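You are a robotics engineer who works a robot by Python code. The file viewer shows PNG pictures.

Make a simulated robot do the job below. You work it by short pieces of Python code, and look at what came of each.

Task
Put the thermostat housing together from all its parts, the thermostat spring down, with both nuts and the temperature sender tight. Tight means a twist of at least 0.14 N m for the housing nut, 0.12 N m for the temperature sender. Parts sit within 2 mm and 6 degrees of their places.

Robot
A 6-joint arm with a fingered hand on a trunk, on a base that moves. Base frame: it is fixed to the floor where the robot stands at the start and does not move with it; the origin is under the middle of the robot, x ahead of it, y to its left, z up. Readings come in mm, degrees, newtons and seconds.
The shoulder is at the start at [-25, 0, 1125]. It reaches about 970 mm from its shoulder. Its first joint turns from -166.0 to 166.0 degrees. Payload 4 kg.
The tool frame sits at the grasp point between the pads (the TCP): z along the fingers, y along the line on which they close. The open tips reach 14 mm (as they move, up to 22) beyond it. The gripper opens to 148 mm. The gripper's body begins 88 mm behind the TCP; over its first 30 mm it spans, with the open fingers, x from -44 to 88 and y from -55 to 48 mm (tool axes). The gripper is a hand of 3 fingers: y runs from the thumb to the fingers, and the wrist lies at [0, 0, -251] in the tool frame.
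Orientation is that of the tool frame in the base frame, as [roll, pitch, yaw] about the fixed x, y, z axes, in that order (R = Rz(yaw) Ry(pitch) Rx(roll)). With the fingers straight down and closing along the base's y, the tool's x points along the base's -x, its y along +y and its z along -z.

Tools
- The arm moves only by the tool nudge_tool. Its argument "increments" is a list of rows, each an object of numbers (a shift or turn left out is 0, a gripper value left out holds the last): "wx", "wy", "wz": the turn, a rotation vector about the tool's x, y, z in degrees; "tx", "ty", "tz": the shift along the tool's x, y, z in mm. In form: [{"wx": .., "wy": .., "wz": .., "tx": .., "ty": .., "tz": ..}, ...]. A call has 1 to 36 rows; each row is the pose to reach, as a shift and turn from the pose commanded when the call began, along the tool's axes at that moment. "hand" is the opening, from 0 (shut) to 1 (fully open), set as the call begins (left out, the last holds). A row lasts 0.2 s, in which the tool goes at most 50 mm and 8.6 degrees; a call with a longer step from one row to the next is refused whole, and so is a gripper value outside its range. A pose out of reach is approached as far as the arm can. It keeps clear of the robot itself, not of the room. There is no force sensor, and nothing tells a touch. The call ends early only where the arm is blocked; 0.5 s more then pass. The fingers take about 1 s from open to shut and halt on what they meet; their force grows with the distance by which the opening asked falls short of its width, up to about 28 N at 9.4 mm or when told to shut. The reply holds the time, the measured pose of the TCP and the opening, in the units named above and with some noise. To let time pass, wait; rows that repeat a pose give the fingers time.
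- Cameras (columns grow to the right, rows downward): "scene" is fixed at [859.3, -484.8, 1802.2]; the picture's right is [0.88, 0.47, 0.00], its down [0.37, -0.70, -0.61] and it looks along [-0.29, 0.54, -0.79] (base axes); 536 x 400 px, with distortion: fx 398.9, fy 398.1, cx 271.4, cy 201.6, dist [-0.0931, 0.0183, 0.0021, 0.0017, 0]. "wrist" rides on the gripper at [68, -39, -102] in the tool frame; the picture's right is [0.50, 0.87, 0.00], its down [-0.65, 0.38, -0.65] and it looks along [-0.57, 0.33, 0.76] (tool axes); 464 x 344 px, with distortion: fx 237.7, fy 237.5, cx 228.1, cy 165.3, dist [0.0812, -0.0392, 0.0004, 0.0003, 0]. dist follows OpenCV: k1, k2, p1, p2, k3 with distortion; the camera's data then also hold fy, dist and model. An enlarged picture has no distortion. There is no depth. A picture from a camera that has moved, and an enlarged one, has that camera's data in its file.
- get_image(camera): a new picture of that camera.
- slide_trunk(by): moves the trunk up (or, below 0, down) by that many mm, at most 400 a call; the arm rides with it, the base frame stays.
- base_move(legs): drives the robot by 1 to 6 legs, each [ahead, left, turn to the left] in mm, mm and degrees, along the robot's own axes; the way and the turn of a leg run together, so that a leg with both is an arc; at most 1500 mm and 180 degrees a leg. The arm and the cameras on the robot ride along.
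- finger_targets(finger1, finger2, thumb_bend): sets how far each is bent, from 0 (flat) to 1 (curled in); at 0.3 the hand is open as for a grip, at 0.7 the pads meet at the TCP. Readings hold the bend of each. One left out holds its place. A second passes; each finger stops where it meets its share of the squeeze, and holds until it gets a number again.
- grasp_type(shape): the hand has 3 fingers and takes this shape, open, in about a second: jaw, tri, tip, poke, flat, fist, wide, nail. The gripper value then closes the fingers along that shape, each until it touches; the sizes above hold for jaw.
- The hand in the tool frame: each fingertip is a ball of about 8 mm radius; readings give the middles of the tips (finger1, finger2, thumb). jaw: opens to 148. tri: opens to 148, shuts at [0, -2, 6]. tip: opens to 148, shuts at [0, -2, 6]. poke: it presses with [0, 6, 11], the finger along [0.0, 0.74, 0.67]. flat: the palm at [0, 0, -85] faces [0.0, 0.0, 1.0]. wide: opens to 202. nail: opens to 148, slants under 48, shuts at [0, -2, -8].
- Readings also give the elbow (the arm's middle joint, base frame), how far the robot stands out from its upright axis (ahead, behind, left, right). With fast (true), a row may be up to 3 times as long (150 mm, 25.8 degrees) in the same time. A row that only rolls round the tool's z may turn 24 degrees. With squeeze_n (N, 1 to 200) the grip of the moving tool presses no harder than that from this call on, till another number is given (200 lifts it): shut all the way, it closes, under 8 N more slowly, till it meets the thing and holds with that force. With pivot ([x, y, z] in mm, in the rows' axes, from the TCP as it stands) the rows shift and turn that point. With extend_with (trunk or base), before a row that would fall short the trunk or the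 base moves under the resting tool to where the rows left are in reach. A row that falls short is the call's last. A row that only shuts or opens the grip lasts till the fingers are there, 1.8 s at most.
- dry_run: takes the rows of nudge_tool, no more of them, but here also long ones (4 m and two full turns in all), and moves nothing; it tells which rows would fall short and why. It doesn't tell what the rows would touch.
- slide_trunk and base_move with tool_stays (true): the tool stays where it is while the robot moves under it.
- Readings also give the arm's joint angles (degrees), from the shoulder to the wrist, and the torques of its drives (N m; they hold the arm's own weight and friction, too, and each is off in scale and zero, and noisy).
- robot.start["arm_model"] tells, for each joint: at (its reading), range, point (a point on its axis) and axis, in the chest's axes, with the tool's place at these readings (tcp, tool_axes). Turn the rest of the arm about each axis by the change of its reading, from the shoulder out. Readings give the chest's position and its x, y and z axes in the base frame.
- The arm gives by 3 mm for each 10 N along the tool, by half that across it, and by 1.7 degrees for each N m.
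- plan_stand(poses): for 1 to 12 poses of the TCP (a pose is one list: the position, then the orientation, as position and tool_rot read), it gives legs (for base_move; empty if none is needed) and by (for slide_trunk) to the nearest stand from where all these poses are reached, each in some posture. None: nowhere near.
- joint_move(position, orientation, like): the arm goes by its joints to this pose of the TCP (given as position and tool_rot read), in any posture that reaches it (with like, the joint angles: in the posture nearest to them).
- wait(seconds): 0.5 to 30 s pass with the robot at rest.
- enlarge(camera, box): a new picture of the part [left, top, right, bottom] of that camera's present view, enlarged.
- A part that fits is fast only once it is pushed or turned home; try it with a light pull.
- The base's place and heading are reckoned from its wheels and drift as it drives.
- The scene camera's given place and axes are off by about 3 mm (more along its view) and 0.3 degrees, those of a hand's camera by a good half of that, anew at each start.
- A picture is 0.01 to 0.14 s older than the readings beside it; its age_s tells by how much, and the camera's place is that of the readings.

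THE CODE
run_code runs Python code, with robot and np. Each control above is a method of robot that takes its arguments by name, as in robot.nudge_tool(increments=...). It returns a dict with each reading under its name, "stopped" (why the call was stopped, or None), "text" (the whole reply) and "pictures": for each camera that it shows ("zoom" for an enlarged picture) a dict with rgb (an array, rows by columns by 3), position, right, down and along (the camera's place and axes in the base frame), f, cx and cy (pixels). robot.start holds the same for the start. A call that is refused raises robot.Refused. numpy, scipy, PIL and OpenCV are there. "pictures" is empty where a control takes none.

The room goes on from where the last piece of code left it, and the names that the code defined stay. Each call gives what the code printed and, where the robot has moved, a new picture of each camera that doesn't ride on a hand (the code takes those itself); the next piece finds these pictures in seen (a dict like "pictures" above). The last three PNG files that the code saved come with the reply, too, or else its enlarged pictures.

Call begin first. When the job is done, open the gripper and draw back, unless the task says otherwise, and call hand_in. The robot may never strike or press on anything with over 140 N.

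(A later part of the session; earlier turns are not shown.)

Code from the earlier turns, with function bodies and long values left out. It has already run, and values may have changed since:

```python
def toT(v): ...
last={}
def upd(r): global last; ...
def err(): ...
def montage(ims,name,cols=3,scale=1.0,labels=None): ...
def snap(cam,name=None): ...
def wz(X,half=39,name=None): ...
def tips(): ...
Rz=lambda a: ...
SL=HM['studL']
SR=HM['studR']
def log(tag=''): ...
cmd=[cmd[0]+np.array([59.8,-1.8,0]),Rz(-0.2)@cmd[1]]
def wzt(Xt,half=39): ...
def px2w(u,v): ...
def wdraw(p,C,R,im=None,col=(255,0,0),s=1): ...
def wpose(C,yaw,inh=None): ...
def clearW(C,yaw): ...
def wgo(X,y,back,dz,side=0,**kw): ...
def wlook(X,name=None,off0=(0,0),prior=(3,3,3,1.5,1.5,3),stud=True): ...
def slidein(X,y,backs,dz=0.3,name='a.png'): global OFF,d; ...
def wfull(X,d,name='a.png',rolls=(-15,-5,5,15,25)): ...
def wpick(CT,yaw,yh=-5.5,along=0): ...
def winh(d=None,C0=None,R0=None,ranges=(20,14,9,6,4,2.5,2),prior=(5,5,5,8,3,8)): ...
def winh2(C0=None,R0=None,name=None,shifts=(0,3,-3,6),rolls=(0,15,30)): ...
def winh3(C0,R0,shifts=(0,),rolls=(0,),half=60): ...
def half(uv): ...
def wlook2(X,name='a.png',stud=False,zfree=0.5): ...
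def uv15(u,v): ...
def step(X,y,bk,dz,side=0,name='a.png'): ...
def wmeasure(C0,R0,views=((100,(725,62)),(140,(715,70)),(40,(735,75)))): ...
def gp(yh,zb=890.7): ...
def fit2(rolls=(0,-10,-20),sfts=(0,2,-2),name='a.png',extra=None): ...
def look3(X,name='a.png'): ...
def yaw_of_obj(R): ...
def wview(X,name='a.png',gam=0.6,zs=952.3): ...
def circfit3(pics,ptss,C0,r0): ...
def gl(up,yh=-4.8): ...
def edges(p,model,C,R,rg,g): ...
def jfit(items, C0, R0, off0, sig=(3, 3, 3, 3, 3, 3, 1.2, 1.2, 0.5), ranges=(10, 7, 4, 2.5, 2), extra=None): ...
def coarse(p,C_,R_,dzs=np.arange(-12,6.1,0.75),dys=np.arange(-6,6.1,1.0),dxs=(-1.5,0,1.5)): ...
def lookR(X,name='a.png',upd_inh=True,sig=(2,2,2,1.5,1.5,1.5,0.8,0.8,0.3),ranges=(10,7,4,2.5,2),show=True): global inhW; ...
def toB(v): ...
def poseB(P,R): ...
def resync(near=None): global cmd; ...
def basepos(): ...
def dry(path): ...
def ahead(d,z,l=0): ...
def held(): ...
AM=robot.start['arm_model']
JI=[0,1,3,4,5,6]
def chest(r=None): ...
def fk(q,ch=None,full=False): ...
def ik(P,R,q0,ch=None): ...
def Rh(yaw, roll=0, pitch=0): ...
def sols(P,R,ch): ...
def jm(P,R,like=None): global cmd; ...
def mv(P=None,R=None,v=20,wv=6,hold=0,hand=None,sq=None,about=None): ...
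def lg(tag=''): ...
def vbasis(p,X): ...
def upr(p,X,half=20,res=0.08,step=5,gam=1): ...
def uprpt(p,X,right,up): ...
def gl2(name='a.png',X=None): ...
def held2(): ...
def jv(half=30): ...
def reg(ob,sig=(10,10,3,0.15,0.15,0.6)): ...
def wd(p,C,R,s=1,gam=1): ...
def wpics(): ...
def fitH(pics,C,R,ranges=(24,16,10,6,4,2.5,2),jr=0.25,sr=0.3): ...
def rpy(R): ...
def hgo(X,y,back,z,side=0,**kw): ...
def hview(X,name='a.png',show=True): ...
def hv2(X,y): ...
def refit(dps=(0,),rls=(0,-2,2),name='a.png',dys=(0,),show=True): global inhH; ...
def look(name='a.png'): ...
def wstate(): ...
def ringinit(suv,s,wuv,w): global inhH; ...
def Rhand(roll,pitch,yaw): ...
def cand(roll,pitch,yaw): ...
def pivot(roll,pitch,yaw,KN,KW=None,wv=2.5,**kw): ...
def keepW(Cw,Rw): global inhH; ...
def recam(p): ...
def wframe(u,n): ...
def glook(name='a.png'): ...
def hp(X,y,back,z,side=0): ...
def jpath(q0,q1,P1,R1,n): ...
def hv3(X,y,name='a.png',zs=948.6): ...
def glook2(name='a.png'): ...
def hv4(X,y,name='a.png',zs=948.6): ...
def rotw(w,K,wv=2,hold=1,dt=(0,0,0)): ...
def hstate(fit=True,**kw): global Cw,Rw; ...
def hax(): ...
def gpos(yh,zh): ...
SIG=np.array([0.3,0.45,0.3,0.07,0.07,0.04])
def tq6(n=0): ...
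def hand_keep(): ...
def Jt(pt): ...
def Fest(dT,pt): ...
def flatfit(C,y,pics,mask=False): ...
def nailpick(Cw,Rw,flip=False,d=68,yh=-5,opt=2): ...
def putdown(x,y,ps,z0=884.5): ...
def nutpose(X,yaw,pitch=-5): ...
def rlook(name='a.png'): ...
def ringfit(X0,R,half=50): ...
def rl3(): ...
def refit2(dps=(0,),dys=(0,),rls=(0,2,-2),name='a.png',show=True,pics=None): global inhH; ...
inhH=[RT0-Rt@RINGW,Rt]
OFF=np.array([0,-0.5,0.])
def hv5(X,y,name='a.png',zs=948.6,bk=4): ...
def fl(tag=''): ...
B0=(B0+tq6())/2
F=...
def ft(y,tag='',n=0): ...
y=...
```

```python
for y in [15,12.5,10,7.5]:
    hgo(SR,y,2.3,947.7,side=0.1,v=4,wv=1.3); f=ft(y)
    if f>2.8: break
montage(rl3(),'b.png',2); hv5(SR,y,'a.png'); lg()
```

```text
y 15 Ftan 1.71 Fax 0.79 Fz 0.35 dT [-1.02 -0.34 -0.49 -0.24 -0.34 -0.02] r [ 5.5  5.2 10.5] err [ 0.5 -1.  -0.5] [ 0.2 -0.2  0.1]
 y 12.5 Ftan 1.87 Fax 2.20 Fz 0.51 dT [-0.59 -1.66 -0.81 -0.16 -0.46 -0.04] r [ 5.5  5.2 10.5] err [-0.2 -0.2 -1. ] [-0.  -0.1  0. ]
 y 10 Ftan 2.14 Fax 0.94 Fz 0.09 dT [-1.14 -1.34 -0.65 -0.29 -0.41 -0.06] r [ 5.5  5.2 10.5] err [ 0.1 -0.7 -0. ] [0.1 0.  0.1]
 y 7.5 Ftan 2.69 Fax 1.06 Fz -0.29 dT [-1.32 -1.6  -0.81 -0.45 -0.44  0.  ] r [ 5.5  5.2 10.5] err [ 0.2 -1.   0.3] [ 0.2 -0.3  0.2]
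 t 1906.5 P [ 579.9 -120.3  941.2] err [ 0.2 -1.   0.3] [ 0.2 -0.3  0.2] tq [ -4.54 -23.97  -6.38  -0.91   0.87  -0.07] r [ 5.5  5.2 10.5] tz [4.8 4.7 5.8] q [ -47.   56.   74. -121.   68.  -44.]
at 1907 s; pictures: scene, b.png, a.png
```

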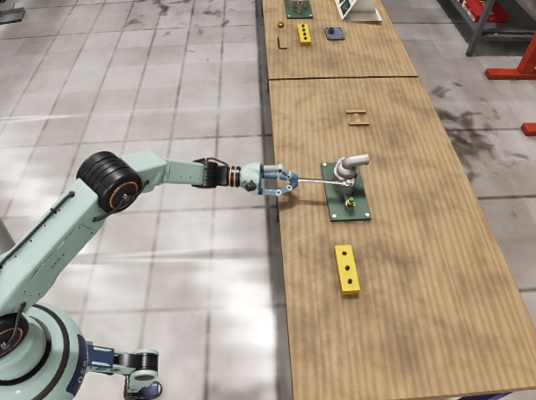

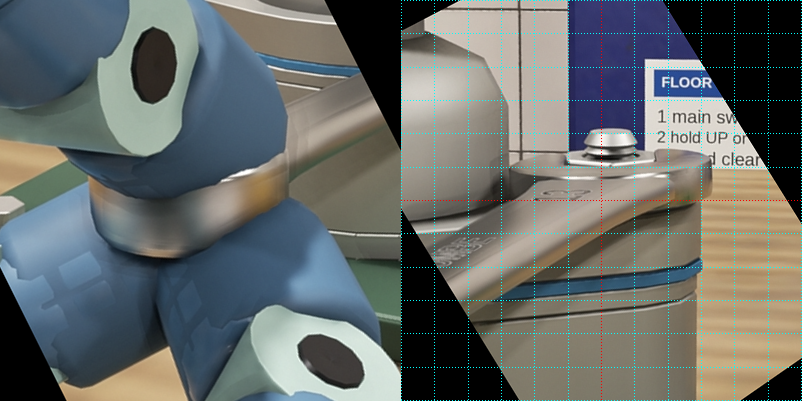

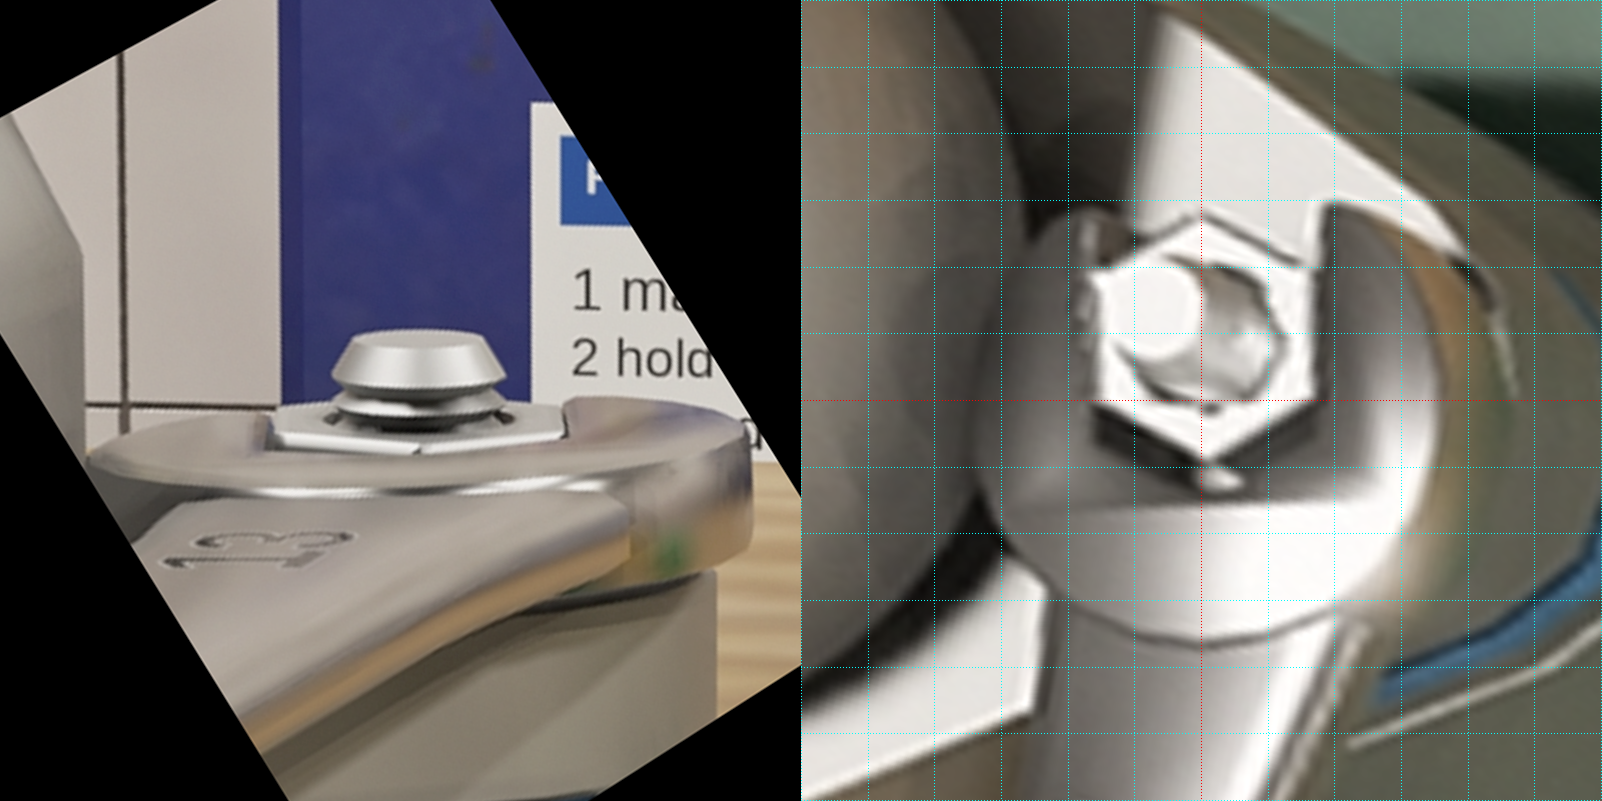

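```python
T1=tq6(8); 
hgo(SR,10,2.3,947.7,side=0.1,v=4,wv=1.3); T2=tq6(8)
def fdiff(Ta,Tb,y):
    F=Fest(Ta-Tb,[0,-4,5]); u=Rz(y+75.4)[:,0]; ax=Rz(y-14.6)[:,0]
    print('diff Ftan %.2f Fax %.2f Fz %.2f'%(-F@u,-F@ax,F[2]),(Ta-Tb).round(2)); return -F@u
fdiff(T1,T2,9); ft(10); print(T1.round(2),T2.round(2),B0.round(2),SIG)
montage(rl3(),'b.png',2); hv5(SR,10,'a.png'); lg()
```

```text
diff Ftan 0.62 Fax 0.18 Fz -0.18 [-0.31 -0.52 -0.08 -0.14 -0.07 -0.  ]
 y 10 Ftan 1.95 Fax 1.23 Fz 0.13 dT [-0.83 -1.41 -0.51 -0.26 -0.39  0.  ] r [ 5.5  5.2 10.5] err [ 0.6 -0.1  0.4] [ 0.2  0.  -0.3]
[ -4.3  -24.28  -6.27  -0.83   0.86  -0.09] [ -3.99 -23.76  -6.2   -0.7    0.93  -0.09] [ -3.22 -22.37  -5.57  -0.46   1.32  -0.07] [0.3  0.45 0.3  0.07 0.07 0.04]
 t 1912.1 P [ 579.2 -127.2  941.2] err [ 0.6 -0.1  0.4] [ 0.2  0.  -0.3] tq [ -4.05 -23.78  -6.08  -0.73   0.92  -0.07] r [ 5.5  5.2 10.5] tz [4.8 4.7 5.8] q [ -46.   54.   78. -124.   67.  -41.]
at 1912 s; pictures: scene, b.png, a.png
```

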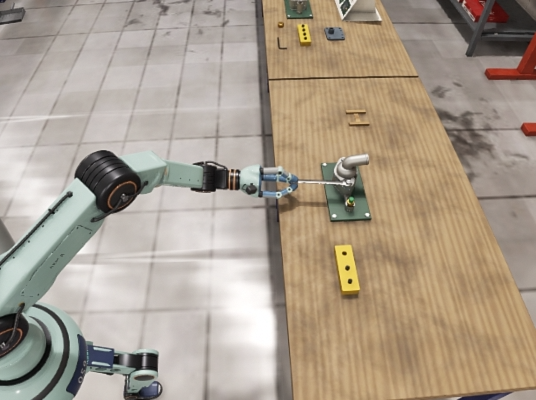

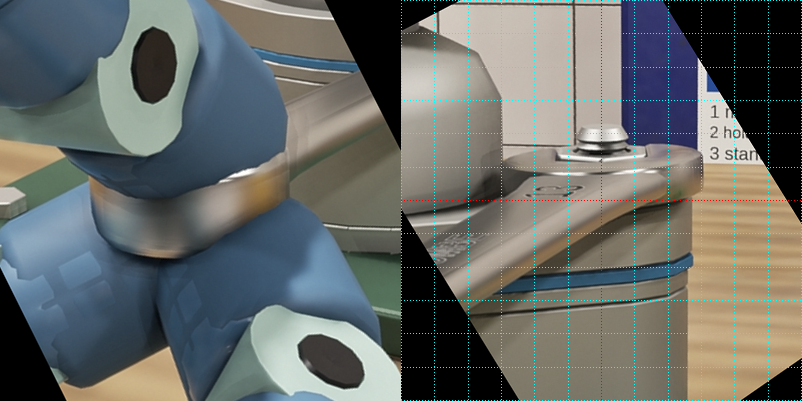

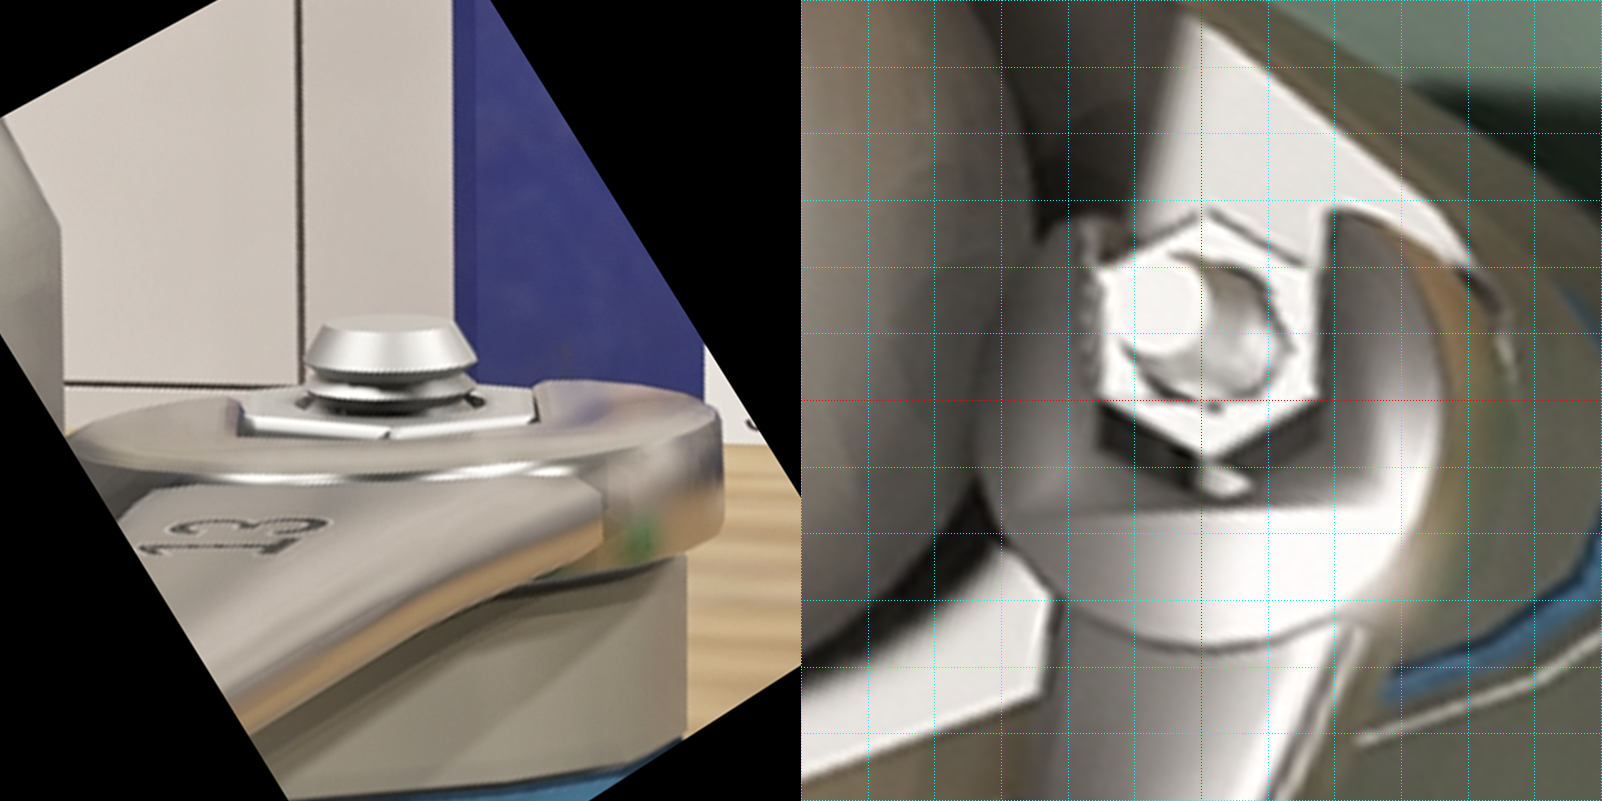

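```python
print(last.keys()); print(chest())
```

```text
dict_keys(['stopped', 'text', 'time_s', 'position', 'tool_rot', 'opening', 'shape', 'bend', 'fingertips', 'joint angles', 'joint torques', 'elbow', "joints allow a turn about the tool's z of", 'trunk travel left (down, up)', 'robot x, y, heading', 'stands out', 'chest position', 'chest axes', 'pictures'])
(array([-116.16, -544.64, 1048.8 ]), array([[ 0.98, -0.  ,  0.18],
       [ 0.  ,  1.  ,  0.  ],
       [-0.18,  0.  ,  0.98]]))
at 1912 s; pictures: none, as the robot has not moved
```

```python
q=np.array(last['joint angles'])
for y in [10,5,0,-5,-10,-15,-20,-25,-30]:
    P,R=hp(SR,y,2.3,947.7); q,e=ik(P,R,q); print(y,P.round(0),q[JI].round(0),round(e,1))
print([ (AM['joints'][i]['range'] if 'joints' in AM else None) for i in JI] if 'joints' in AM else AM)
```

```text
10 [ 579. -127.  941.] [ -46.   54.   78. -124.   67.  -42.] 0.0
5 [ 581. -114.  941.] [ -48.   58.   69. -117.   69.  -48.] 0.0
0 [ 584. -100.  941.] [ -49.   63.   57. -110.   71.  -56.] 0.0
-5 [588. -87. 941.] [ -50.   71.   41. -104.   74.  -65.] 0.0
-10 [593. -74. 941.] [-51.  85.  12. -98.  75. -81.] 7.9
-15 [599. -61. 941.] [-51.  84.  12. -98.  76. -81.] 31.6
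-20 [606. -50. 941.] [-52.  84.  12. -97.  77. -81.] 55.4
-25 [615. -39. 941.] [-52.  84.  12. -96.  77. -81.] 79.3
-30 [624. -28. 941.] [-52.  84.  12. -96.  78. -81.] 103.2
{'at': [32.93, 2.48, 0.0, 102.21, 4.46, 68.92, -124.3], 'range': [[-164.0, 164.0], [-84.0, 118.0], [0.0, 0.0], [2.0, 147.0], [-164.0, 164.0], [-115.0, 115.0], [-172.0, 172.0]], 'point': [[30.0, 0.0, -167.5], [30.0, 0.0, 0.0], [34.1, -2.6, 112.2], [75.5, -29.4, 372.4], [173.3, -92.8, 381.2], [364.2, -216.4, 321.6], [373.5, -216.4, 252.2]], 'axis': [[0.0, 0.0, -1.0], [0.5435, 0.8394, 0.0], [0.0, 0.0, 0.0], [0.5435, 0.8394, 0.0], [0.812, -0.5258, -0.2535], [0.5585, 0.8261, 0.0753], [0.1336, 0.0, -0.991]], 'slides': [False, False, False, False, False, False, False], 'tcp': [397.6, -216.4, 73.1], 'tool_axes': [[-0.991, -0.0001, -0.1336], [-0.0001, 1.0, 0.0], [0.1336, 0.0, -0.991]]}
at 1912 s; pictures: none, as the robot has not moved
```

```python
q=np.array(last['joint angles']); g=np.array([0,0,-9.81])
def gfeat(q):
    P,R,pts,axs=fk(q,full=True)
    # crude link masses: upper arm, forearm, wrist, hand
    cs=[(pts[1]+pts[2])/2,(pts[2]+pts[4])/2,pts[4],P+R@np.array([0,0,-130.])]
    first=[1,2,3,5]
    return np.array([[ -(np.cross((c-p)/1000,g)@a) if i<=f else 0 for c,f in zip(cs,first)] for i,(p,a) in enumerate(zip(pts,axs))])
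ms=np.array([1.5,1.2,1.0,1.1])
for y in [29.5,26.5,23.5,20.5,17.5,15,12.5,10,7.5,5,0,-5]:
    P,R=hp(SR,y,2.3,947.7); qq,e=ik(P,R,q); G=gfeat(qq)@ms
    if y==29.5: G0=G
    print(y,G.round(2),(G-G0).round(2))
print(B0)
```

```text
29.5 [ -1.88 -19.24  -6.52  -0.31   1.25  -0.  ] [0. 0. 0. 0. 0. 0.]
26.5 [ -1.99 -19.44  -6.62  -0.37   1.23  -0.  ] [-0.11 -0.19 -0.1  -0.06 -0.02 -0.  ]
23.5 [ -2.11 -19.67  -6.75  -0.44   1.2   -0.  ] [-0.23 -0.43 -0.23 -0.13 -0.05 -0.  ]
20.5 [ -2.22 -19.95  -6.9   -0.5    1.17  -0.  ] [-0.35 -0.71 -0.37 -0.19 -0.08 -0.  ]
17.5 [ -2.34 -20.27  -7.06  -0.57   1.14  -0.  ] [-0.46 -1.03 -0.54 -0.25 -0.11 -0.  ]
15 [ -2.43 -20.56  -7.22  -0.62   1.11  -0.  ] [-0.56 -1.32 -0.7  -0.31 -0.15 -0.  ]
12.5 [ -2.53 -20.88  -7.38  -0.68   1.07  -0.  ] [-0.65 -1.64 -0.86 -0.37 -0.18 -0.  ]
10 [ -2.63 -21.22  -7.56  -0.73   1.03  -0.  ] [-0.75 -1.98 -1.04 -0.42 -0.22 -0.  ]
7.5 [ -2.72 -21.59  -7.75  -0.79   0.98  -0.  ] [-0.85 -2.34 -1.23 -0.48 -0.27 -0.  ]
5 [ -2.82 -21.97  -7.95  -0.85   0.93  -0.  ] [-0.94 -2.72 -1.43 -0.54 -0.32 -0.  ]
0 [ -3.   -22.77  -8.39  -0.97   0.8   -0.  ] [-1.13 -3.53 -1.87 -0.66 -0.45 -0.  ]
-5 [ -3.19 -23.61  -8.9   -1.1    0.62  -0.  ] [-1.31 -4.37 -2.38 -0.79 -0.63 -0.  ]
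[ -3.22 -22.37  -5.57  -0.46   1.31  -0.07]
at 1912 s; pictures: none, as the robot has not moved
```

```python
LOG={}
def Gm(): return gfeat(np.array(last['joint angles']))@ms
Gref=Gm(); Tref=T2.copy()   # y=10, unloaded
def fg(y,n=3,key=None):
    T=tq6(n); dT=(T-Tref)-(Gm()-Gref)*np.array([1,1,1,0.9,0.9,1]); F=Fest(dT,[0,-4,5]); u=Rz(y+75.4)[:,0]; ax=Rz(y-14.6)[:,0]
    LOG[key or y]=(T,np.array(last['joint angles']))
    print('y',y,'Ftan %.2f Fax %.2f Fz %.2f'%(-F@u,-F@ax,F[2]),'dT',dT.round(2),'r',tips()[[0,2,4]].round(1),'err',err()[0].round(1)); return -F@u
for y in [7,4,1,-2]:
    hgo(SR,y,2.3,947.7,side=0.1,v=4,wv=1.5); f=fg(y)
    if f>2.3: break
montage(rl3(),'b.png',2); hv5(SR,y,'a.png'); lg()
```

```text
y 7 Ftan 0.39 Fax 0.11 Fz -0.15 dT [-0.18 -0.42 -0.   -0.09 -0.05 -0.  ] r [ 5.5  5.2 10.5] err [-1.1  0.4  0.3]
y 4 Ftan 0.41 Fax -0.43 Fz -0.03 dT [-0.43 -0.16  0.23 -0.09 -0.08 -0.01] r [ 5.5  5.2 10.5] err [-0.3  0.  -0.8]
y 1 Ftan 0.11 Fax 1.39 Fz 0.05 dT [ 0.77 -0.2  -0.07 -0.02 -0.02 -0.02] r [ 5.5  5.2 10.5] err [0.4 0.6 0.8]
y -2 Ftan 0.30 Fax 0.39 Fz 0.03 dT [ 0.1  -0.16  0.07 -0.04 -0.07 -0.  ] r [ 5.5  5.2 10.5] err [-0.1  0.2 -0.7]
 t 1920.4 P [585.1 -94.5 941.2] err [-0.1  0.2 -0.7] [ 0.2 -0.   0.4] tq [ -4.43 -25.74  -7.09  -0.98   0.63  -0.08] r [ 5.5  5.2 10.5] tz [4.8 4.7 5.8] q [ -50.   66.   52. -108.   72.  -58.]
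at 1920 s; pictures: scene, b.png, a.png
```

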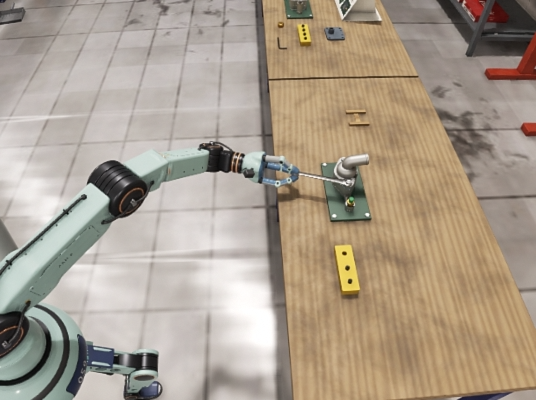

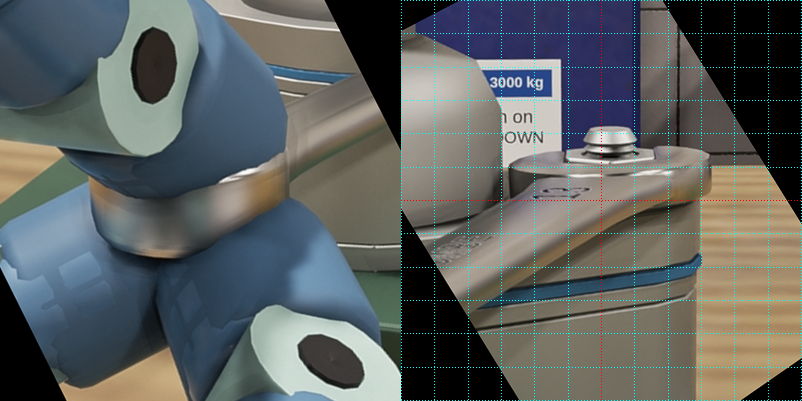

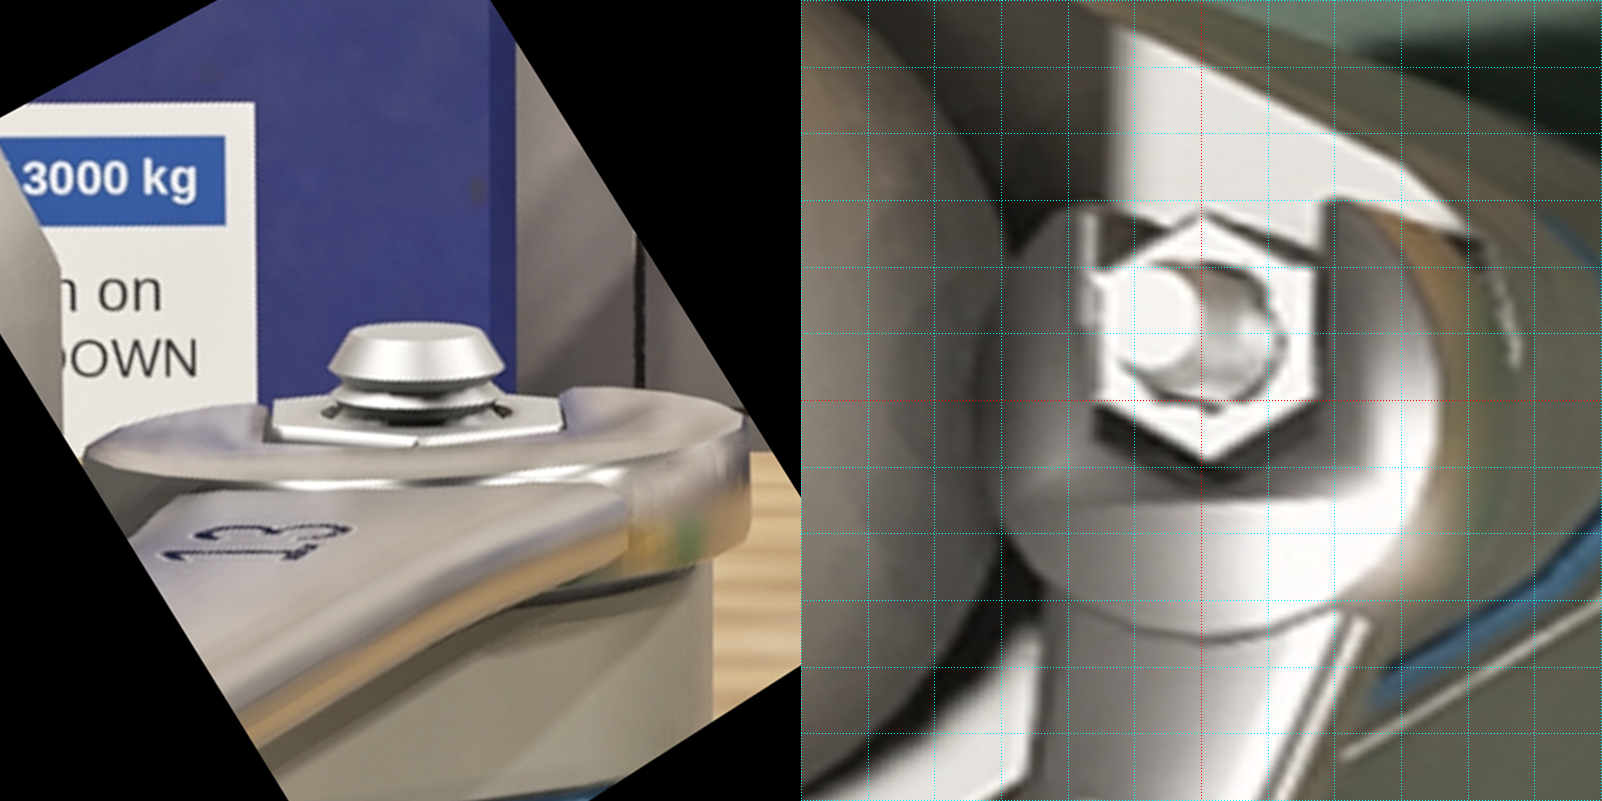

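```python
cp,cR=chest(); b0=basepos(); print(b0, last['stands out'])
def yrange(S,da,db,ys=np.arange(-20,101,5.),cp=cp,cR=cR,verbose=False):
    ch=(cp+np.array([da,db,0]),cR); ok=[]
    q=np.array([-45,50,0,90,-125,65,-40.])
    for y in ys:
        good=True
        for bk in (2,20):
            P,R=hp(S,y,bk,947.7); q2,e=ik(P,R,q,ch)
            good&= e<0.5 and -161<q2[4]<161 and 35<q2[3]<143 and 20<abs(q2[5])<112 and abs(q2[6])<168 and -80<q2[1]<115
        if verbose: print(y,q2[JI].round(0),good)
        if good: ok.append(y)
    return (ok[0],ok[-1]) if ok else None
for da in (0,80,160,240,320):
    print(b0[0]+da,[(round(b0[1]+db),yrange(SR,da,db)) for db in (80,0,-80,-160,-240)])
```

```text
[ -47.04 -546.84   -0.3 ] [652.0, 310.0, 581.0, 260.0]
-47.03997536850101 [(-467, (np.float64(-15.0), np.float64(25.0))), (-547, (np.float64(-5.0), np.float64(30.0))), (-627, (np.float64(5.0), np.float64(35.0))), (-707, (np.float64(15.0), np.float64(35.0))), (-787, (np.float64(30.0), np.float64(40.0)))]
32.96002463149899 [(-467, (np.float64(-20.0), np.float64(25.0))), (-547, (np.float64(-10.0), np.float64(30.0))), (-627, (np.float64(0.0), np.float64(35.0))), (-707, (np.float64(10.0), np.float64(40.0))), (-787, (np.float64(20.0), np.float64(45.0)))]
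112.96002463149898 [(-467, (np.float64(-20.0), np.float64(30.0))), (-547, (np.float64(-15.0), np.float64(35.0))), (-627, (np.float64(-5.0), np.float64(40.0))), (-707, (np.float64(5.0), np.float64(40.0))), (-787, (np.float64(15.0), np.float64(45.0)))]
192.96002463149898 [(-467, (np.float64(-20.0), np.float64(25.0))), (-547, (np.float64(-20.0), np.float64(40.0))), (-627, (np.float64(-10.0), np.float64(40.0))), (-707, (np.float64(0.0), np.float64(45.0))), (-787, (np.float64(10.0), np.float64(50.0)))]
272.960024631499 [(-467, (np.float64(-20.0), np.float64(20.0))), (-547, (np.float64(-20.0), np.float64(30.0))), (-627, (np.float64(-15.0), np.float64(45.0))), (-707, (np.float64(0.0), np.float64(50.0))), (-787, (np.float64(10.0), np.float64(55.0)))]
at 1920 s; pictures: none, as the robot has not moved
```

```python
print(last['trunk travel left (down, up)'], robot.start['chest position'], robot.start['chest axes'], robot.start['stands out'])
off_c=Rz(-b0[2])@(cp-np.array([b0[0],b0[1],0])); cR0=Rz(-b0[2])@cR; print(off_c)
def yr2(S,a,b,h,ys=np.arange(-20,91,5.),verbose=False):
    ch=(np.array([a,b,0])+Rz(h)@off_c,Rz(h)@cR0); ok=[]
    q=None
    for y in ys:
        P,R=hp(S,y,10,947.7); W=P-251*R[:,2]; br=np.degrees(np.arctan2(W[1]-ch[0][1],W[0]-ch[0][0]))
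        q2,e=ik(P,R,[-(br-h),40,0,100,-125,65,-40.],ch)
        good= e<0.5 and -161<q2[4]<161 and 35<q2[3]<143 and 20<abs(q2[5])<112 and abs(q2[6])<168 and -80<q2[1]<115
        if verbose: print(y,q2[JI].round(0),good)
        if good: ok.append(int(y))
    return (ok[0],ok[-1]) if ok else None
for h in (0,60,120):
  for a in (120,200,280):
    print(h,a,[(b,yr2(SR,a,b,h)) for b in (-560,-640,-720,-800)])
```

```text
[-193.0, 124.0] [-54.9, 0.5, 1128.4] [[0.9911, 0.0, -0.1329], [0.0, 1.0, 0.0], [0.1329, 0.0, 0.9911]] [432.0, 278.0, 329.0, 307.0]
[ -69.13    1.84 1048.8 ]
0 120 [(-560, (-15, 35)), (-640, (-5, 40)), (-720, (5, 45)), (-800, (15, 45))]
0 200 [(-560, (-20, 40)), (-640, (-10, 45)), (-720, (0, 45)), (-800, (15, 50))]
0 280 [(-560, (-20, 35)), (-640, (-10, 50)), (-720, (0, 50)), (-800, (10, 55))]
60 120 [(-560, (-10, 40)), (-640, (0, 45)), (-720, (10, 45)), (-800, (20, 50))]
60 200 [(-560, (-15, 45)), (-640, (-5, 45)), (-720, (5, 50)), (-800, (15, 55))]
60 280 [(-560, (-20, 40)), (-640, (-5, 50)), (-720, (5, 55)), (-800, (15, 60))]
120 120 [(-560, (-15, 40)), (-640, (-5, 45)), (-720, (10, 50)), (-800, (20, 55))]
120 200 [(-560, (-15, 45)), (-640, (-5, 50)), (-720, (5, 55)), (-800, (15, 55))]
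120 280 [(-560, (-20, 35)), (-640, (-5, 55)), (-720, (5, 60)), (-800, (15, 60))]
at 1920 s; pictures: none, as the robot has not moved
```

```python
hgo(SR,-5,2.3,947.7,side=0.1,v=4,wv=1.5); fg(-5)
hgo(SR,-4.5,10,947.9,side=0.1,v=2.5); fg(-4.5,1,'b10')
hgo(SR,-4.5,22,947.9,side=0.1,v=4); fg(-4.5,5,'b22')
montage(rl3(),'b.png',2); hv5(SR,-4.5,'a.png'); lg()
```

```text
y -5 Ftan 0.08 Fax 0.04 Fz 0.05 dT [ 0.03 -0.11  0.46 -0.03 -0.02  0.  ] r [ 5.5  5.2 10.5] err [ 0.8 -0.7  0.2]
y -4.5 Ftan 0.08 Fax -1.58 Fz 0.04 dT [-1.03 -0.02  0.49 -0.01 -0.04  0.01] r [ 5.5  5.2 10.5] err [ 0.7  0.4 -1. ]
y -4.5 Ftan 0.01 Fax -0.43 Fz -0.05 dT [-0.28 -0.08  0.11 -0.01 -0.   -0.01] r [ 5.5  5.2 10.5] err [-0.4  0.5 -0.1]
 t 1927.0 P [567.5 -86.4 941.4] err [-0.4  0.5 -0.1] [0.2 0.1 0.2] tq [ -4.76 -25.9   -7.08  -1.02   0.63  -0.09] r [ 5.5  5.2 10.5] tz [4.8 4.7 5.8] q [ -52.   67.   50. -105.   76.  -60.]
at 1927 s; pictures: scene, b.png, a.png
```

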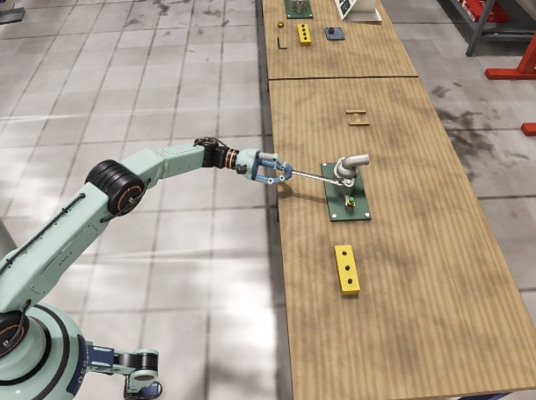

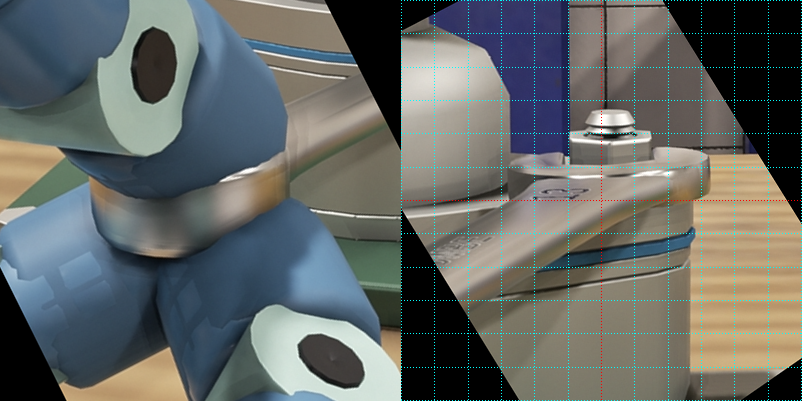

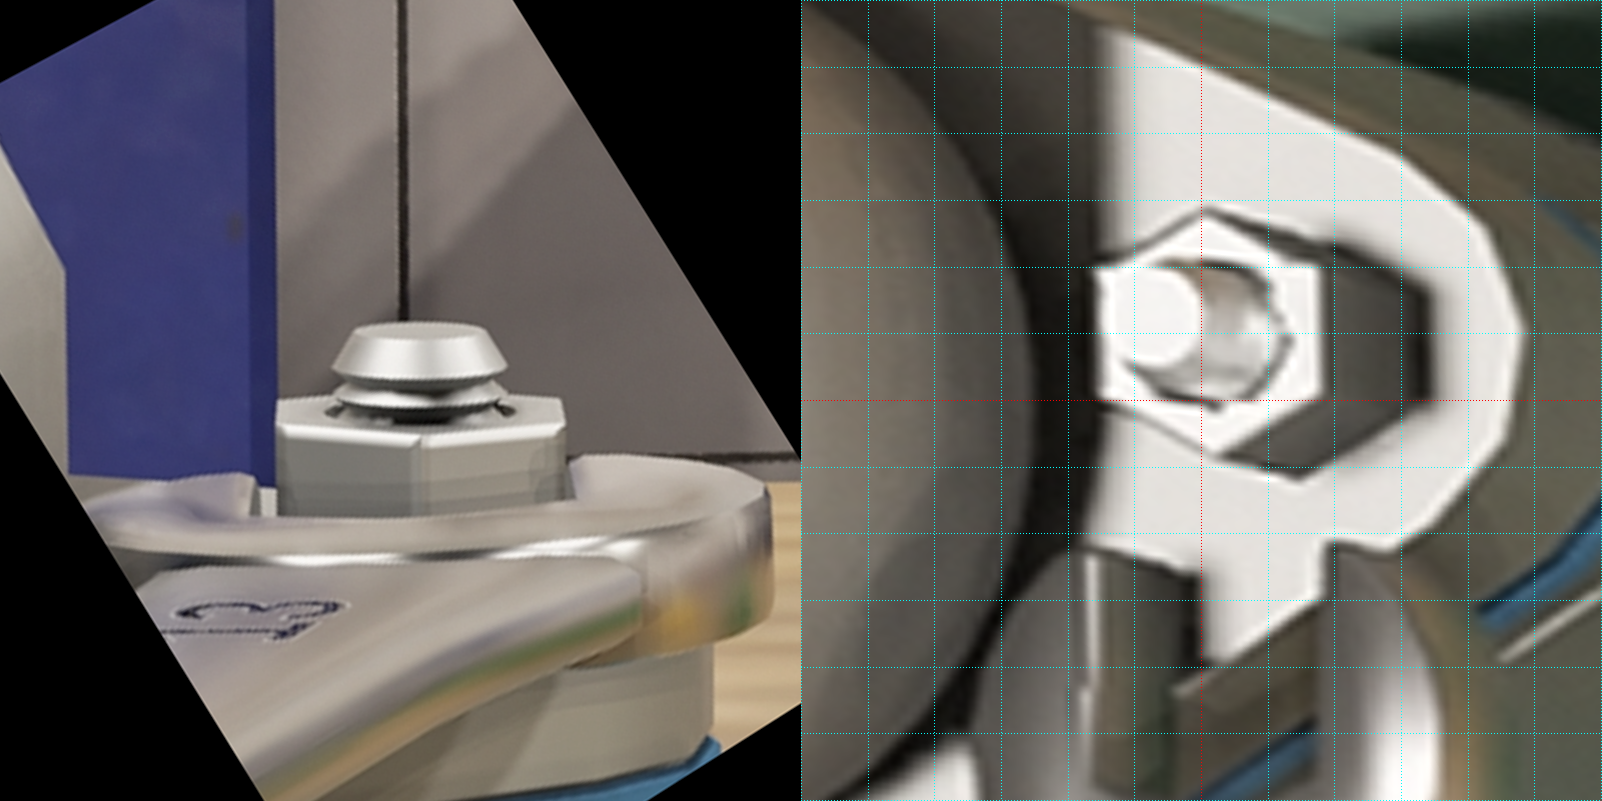

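```python
hgo(SR,-4.5,50,947.9,v=8); hgo(SR,5,85,947.9,v=10,wv=2.5); hgo(SR,5,85,918,v=8); lg()
ims=[]
for S in (SR,SL):
    X=np.r_[S[:2]+OFF[:2],945]; p=wz(X,16); print(toT(p['position']) if np.linalg.norm(np.array(p['position'])-X)>400 else p['position'], p['f'], p['rgb'].shape)
    ims.append(upr(p,X,14,0.035,step=0,gam=0.85))
montage(ims,'a.png',2)
```

```text
t 1931.0 P [ 498.5 -120.8  911.5] err [-0.9 -0.6  0.3] [-0.1  0.1 -0.3] tq [ -3.92 -24.13  -5.56  -0.95   1.22  -0.04] r [4.7 5.1 8.6] tz [3.7 4.  5.1] q [ -53.   55.   84. -116.   78.  -38.]
[ 389.88 -168.53  960.55] 3514.0 (348, 464, 3)
[ 389.88 -168.53  960.55] 3496.0 (348, 464, 3)
at 1931 s; pictures: scene, a.png
```

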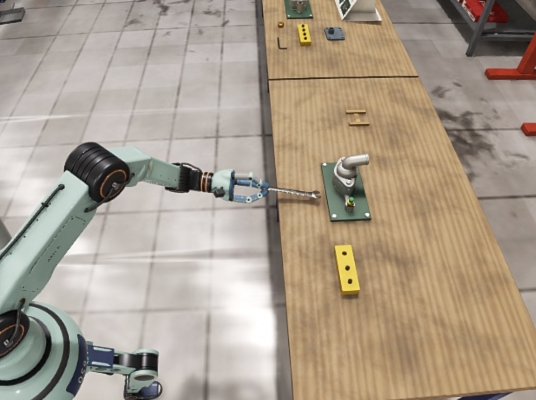

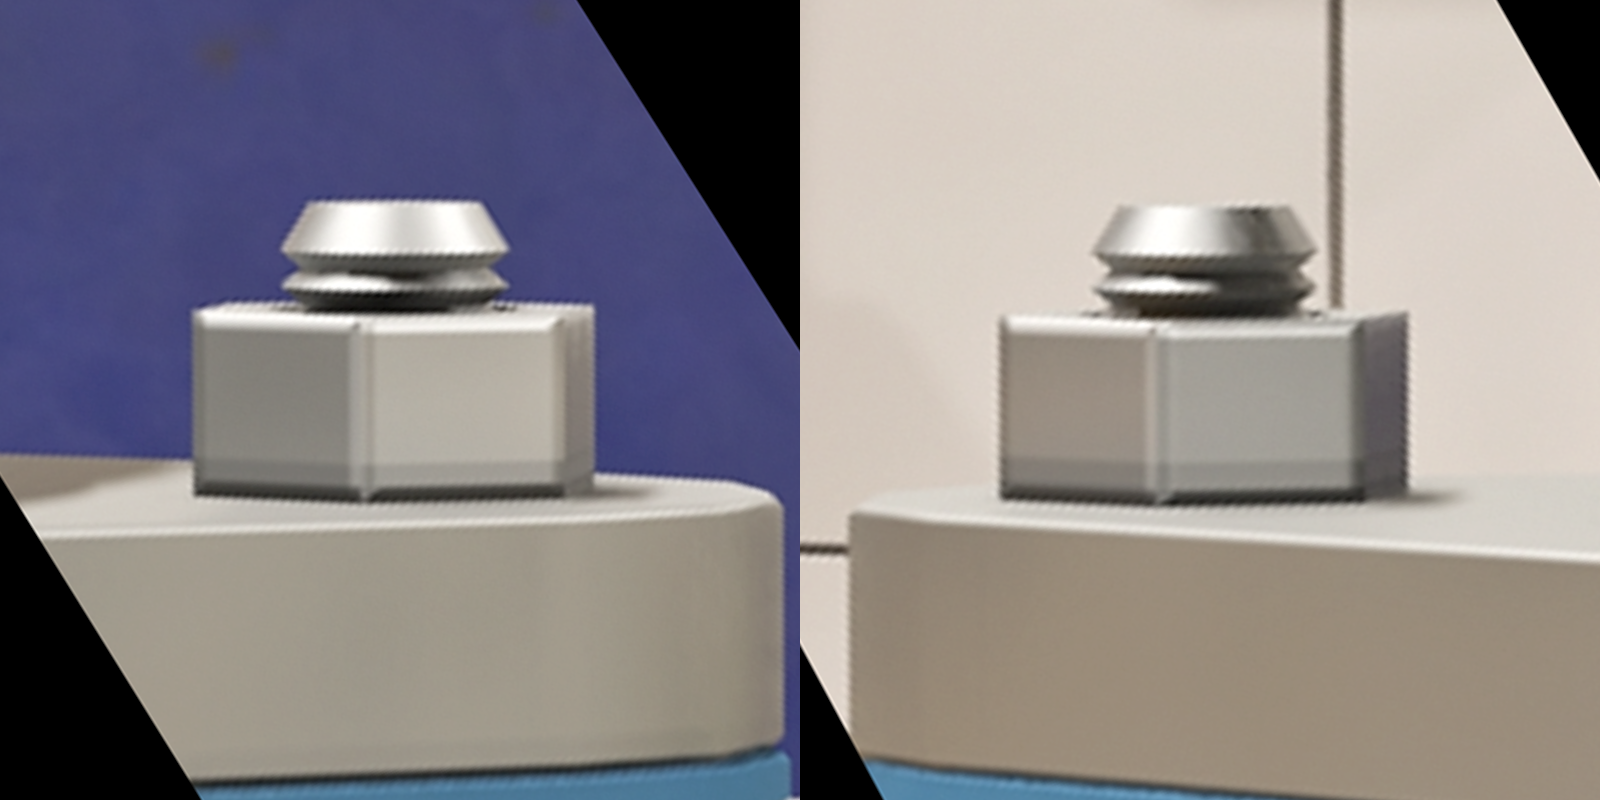

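```python
hgo(SR,5,85,900.5,v=6); lg()
ims=[]
for S in (SR,SL):
    X=np.r_[S[:2]+OFF[:2],945]; p=wz(X,16); print(p['position'])
    ims.append(upr(p,X,14,0.035,step=0,gam=0.85))
montage(ims,'a.png',2); EDGE0=ims
```

```text
t 1932.1 P [ 498.5 -120.8  894. ] err [-0.4 -1.3 -0.5] [-0.2  0.1 -0.1] tq [ -4.68 -23.09  -5.62  -0.84   1.1   -0.05] r [4.7 5.2 8.6] tz [3.7 5.5 3.5] q [ -52.   57.   83. -116.   78.  -37.]
[ 389.88 -168.53  943.05]
[ 389.88 -168.53  943.05]
at 1932 s; pictures: scene, a.png
```

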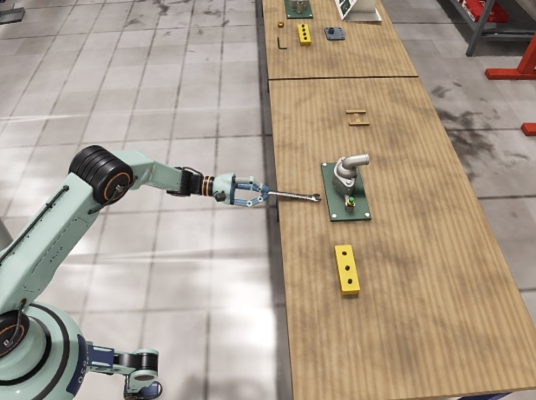

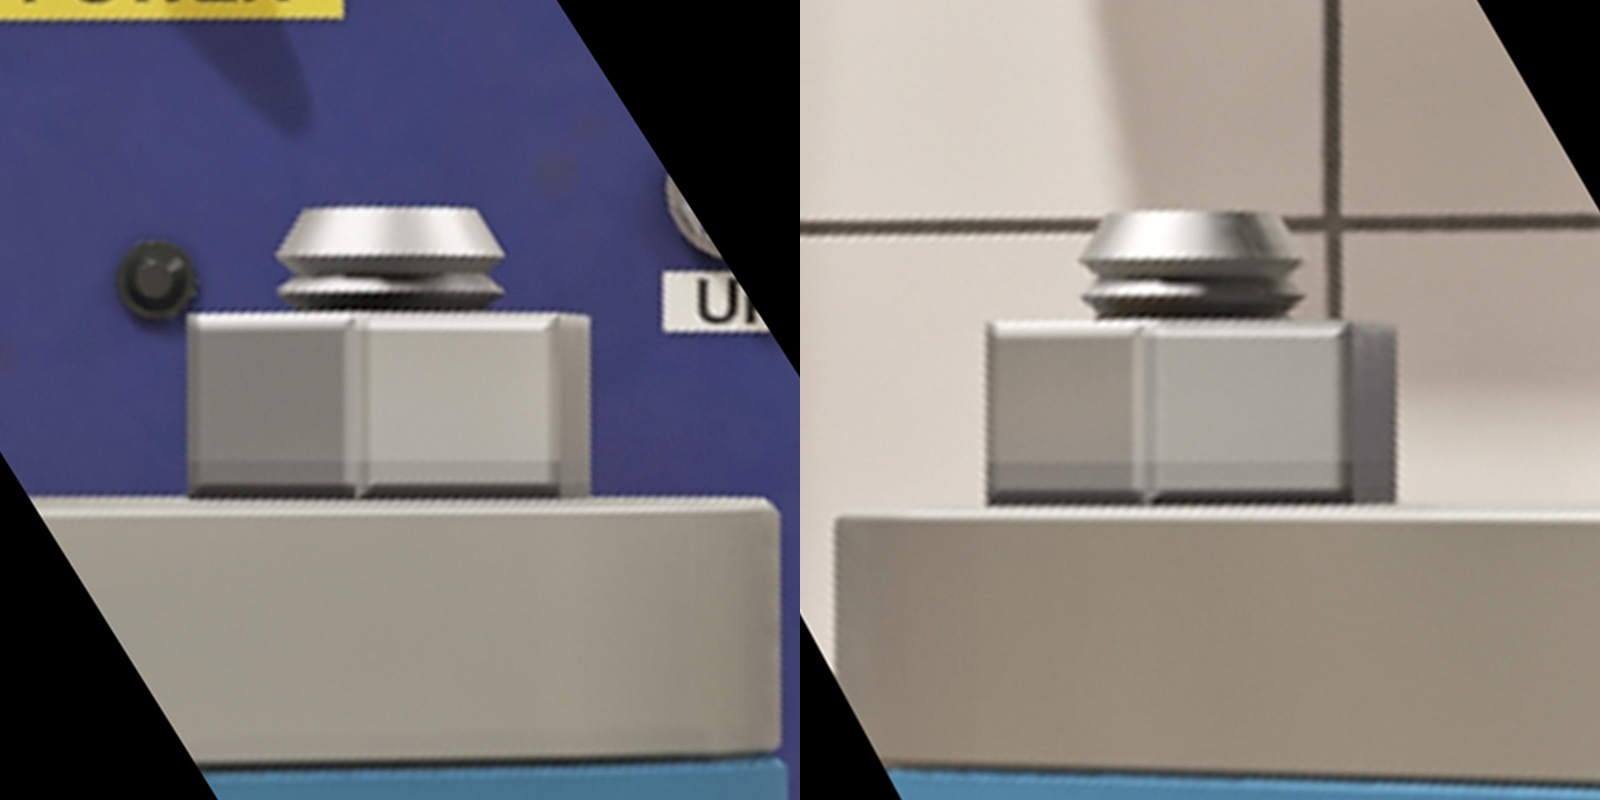

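```python
hgo(SR,5,85,960,v=10); lg()
print(yr2(SR,200,-570,0,ys=np.arange(-20,50,2.)))
yr2(SR,200,-570,0,ys=np.arange(-20,50,10.),verbose=True)
s=snap('scene') if False else None
```

```text
 t 1933.7 P [ 498.5 -120.8  953.5] err [ 0.1  0.  -0. ] [-0.1  0.   0. ] tq [ -4.27 -22.3   -5.85  -0.91   1.05  -0.08] r [4.7 5.2 8.4] tz [3.7 5.5 5.1] q [ -53.   50.   86. -115.   77.  -41.]
(-20, 40)
-20.0 [-69.  76.  37. -90. 105. -66.] True
-10.0 [-70.  61.  69. -91.  98. -49.] True
0.0 [-70.  53.  90. -98.  92. -38.] True
10.0 [ -69.   46.  106. -108.   89.  -29.] True
20.0 [ -65.   41.  120. -121.   87.  -21.] True
30.0 [ -59.   37.  131. -137.   88.  -15.] True
40.0 [ -49.   34.  138. -157.   89.  -11.] True
at 1934 s; pictures: scene
```

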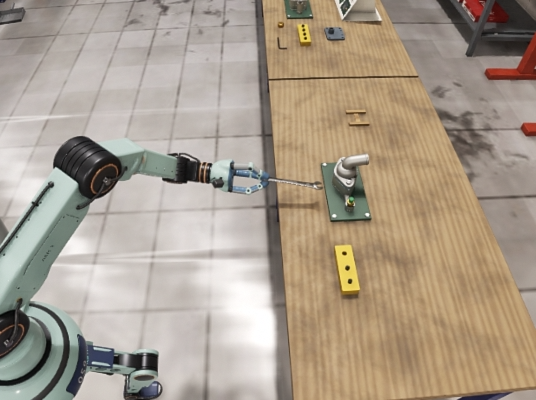

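```python
Pk=[c.copy() for c in cmd]
r=upd(robot.base_move(legs=[[245,-22,0]],tool_stays=True)); print(r['text'][:300]); print(basepos()); lg()
resync(); print(cmd[0],Pk[0])
hgo(SR,-4.5,40,955,v=10,wv=2.5); lg(); hv3(SR,-4.5)
```

```text
time_s: 1939.1
position: [486.3, 148.3, 954.3]
tool_rot: [-93.1, -3.7, -68.5]
opening: 3.4
shape: jaw
bend: [0.72, 0.72, 0.68]
fingertips: [[3.9, 2.6, 3.7], [-4.6, 2.4, 5.5], [0.2, -8.4, 3.7]]
joint angles: [-77.9, 47.0, 0.0, 104.6, -95.7, 95.1, -30.5]
joint torques: [-4.47, -19.57, 1.1, -4.66, -0.7
[ 191.18 -567.3    -0.3 ]
 t 1939.1 P [ 498.5 -120.8  953.5] err [-4.8 -0.8  0.8] [-0.1 -0.1 -0.2] tq [ -4.47 -19.57  -4.66  -0.7    1.31  -0.1 ] r [4.7 5.2 8.4] tz [3.7 5.5 3.7] q [-78.  47. 105. -96.  95. -30.]
[ 493.65 -121.62  954.3 ] [ 498.46 -120.77  953.54]
 t 1941.0 P [549.6 -85.1 948.5] err [ 1.5 -0.5 -3.5] [-0.1 -0.2 -0.1] tq [ -5.08 -22.95  -5.23  -1.02   0.96  -0.07] r [4.7 5.2 8.4] tz [3.7 5.5 3.7] q [-73.  56.  83. -93.  96. -42.]
at 1941 s; pictures: scene, a.png
```

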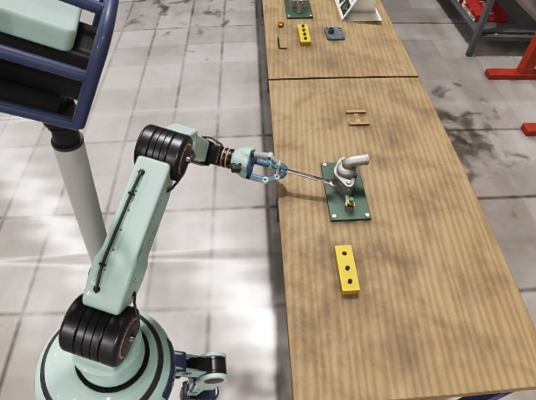

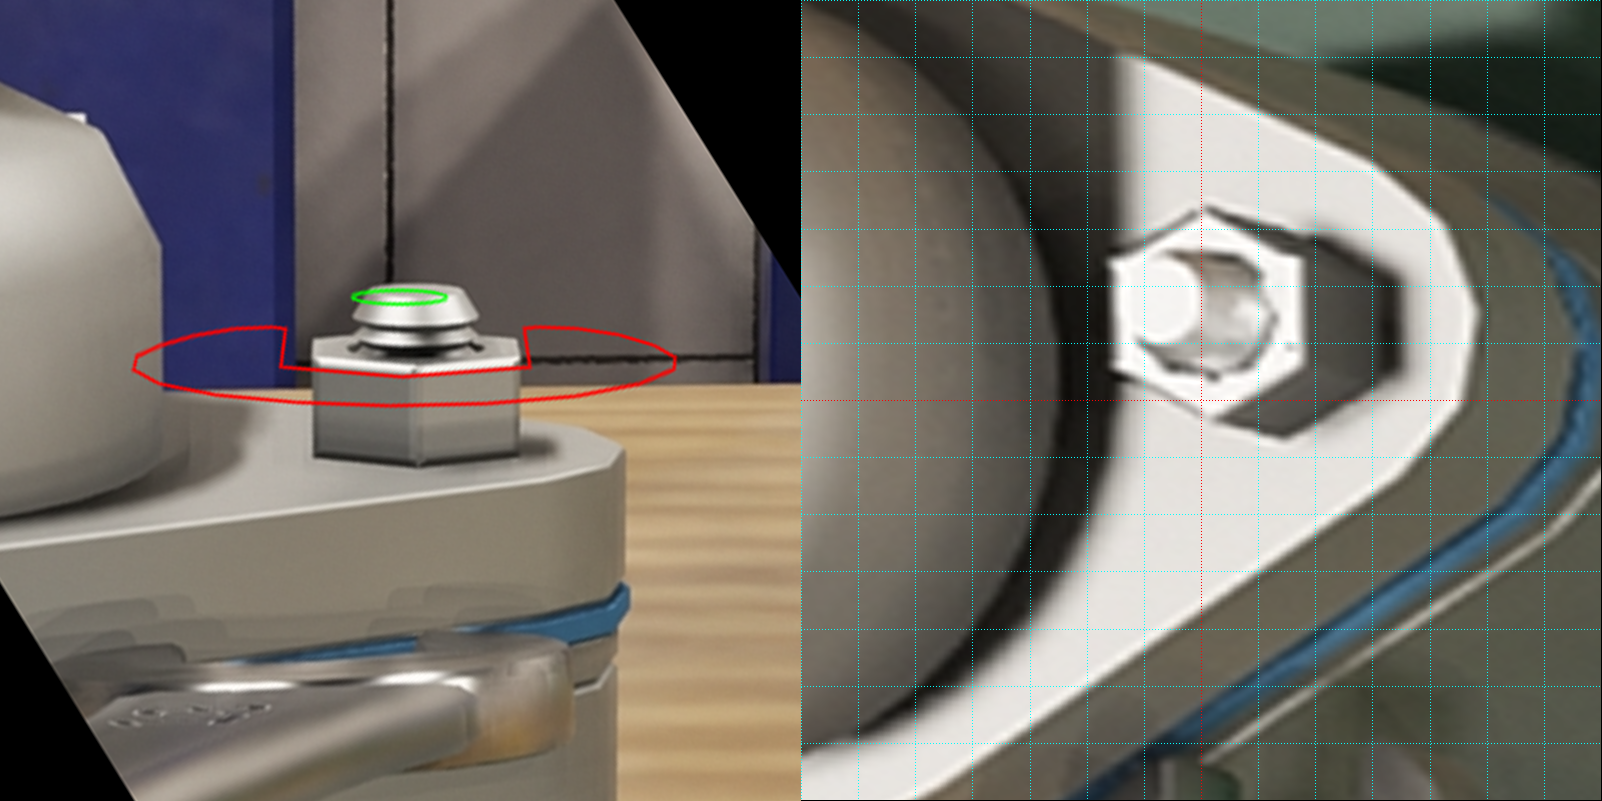

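```python
hgo(SR,-4.5,60,960,v=8); lg(); print(inhH); rlook('a.png')
```

```text
t 1942.0 P [529.7 -83.5 953.5] err [ 0.3 -1.4 -1.8] [-0.1 -0.2  0. ] tq [ -5.09 -22.85  -5.57  -0.87   1.13  -0.12] r [4.7 5.2 8.4] tz [3.7 5.5 3.7] q [-75.  55.  84. -92.  98. -41.]
[array([  1.1 , -15.08, 155.98]), array([[-0.24, -0.97,  0.06],
       [-0.07, -0.05, -1.  ],
       [ 0.97, -0.25, -0.06]])]
at 1942 s; pictures: scene, a.png
```

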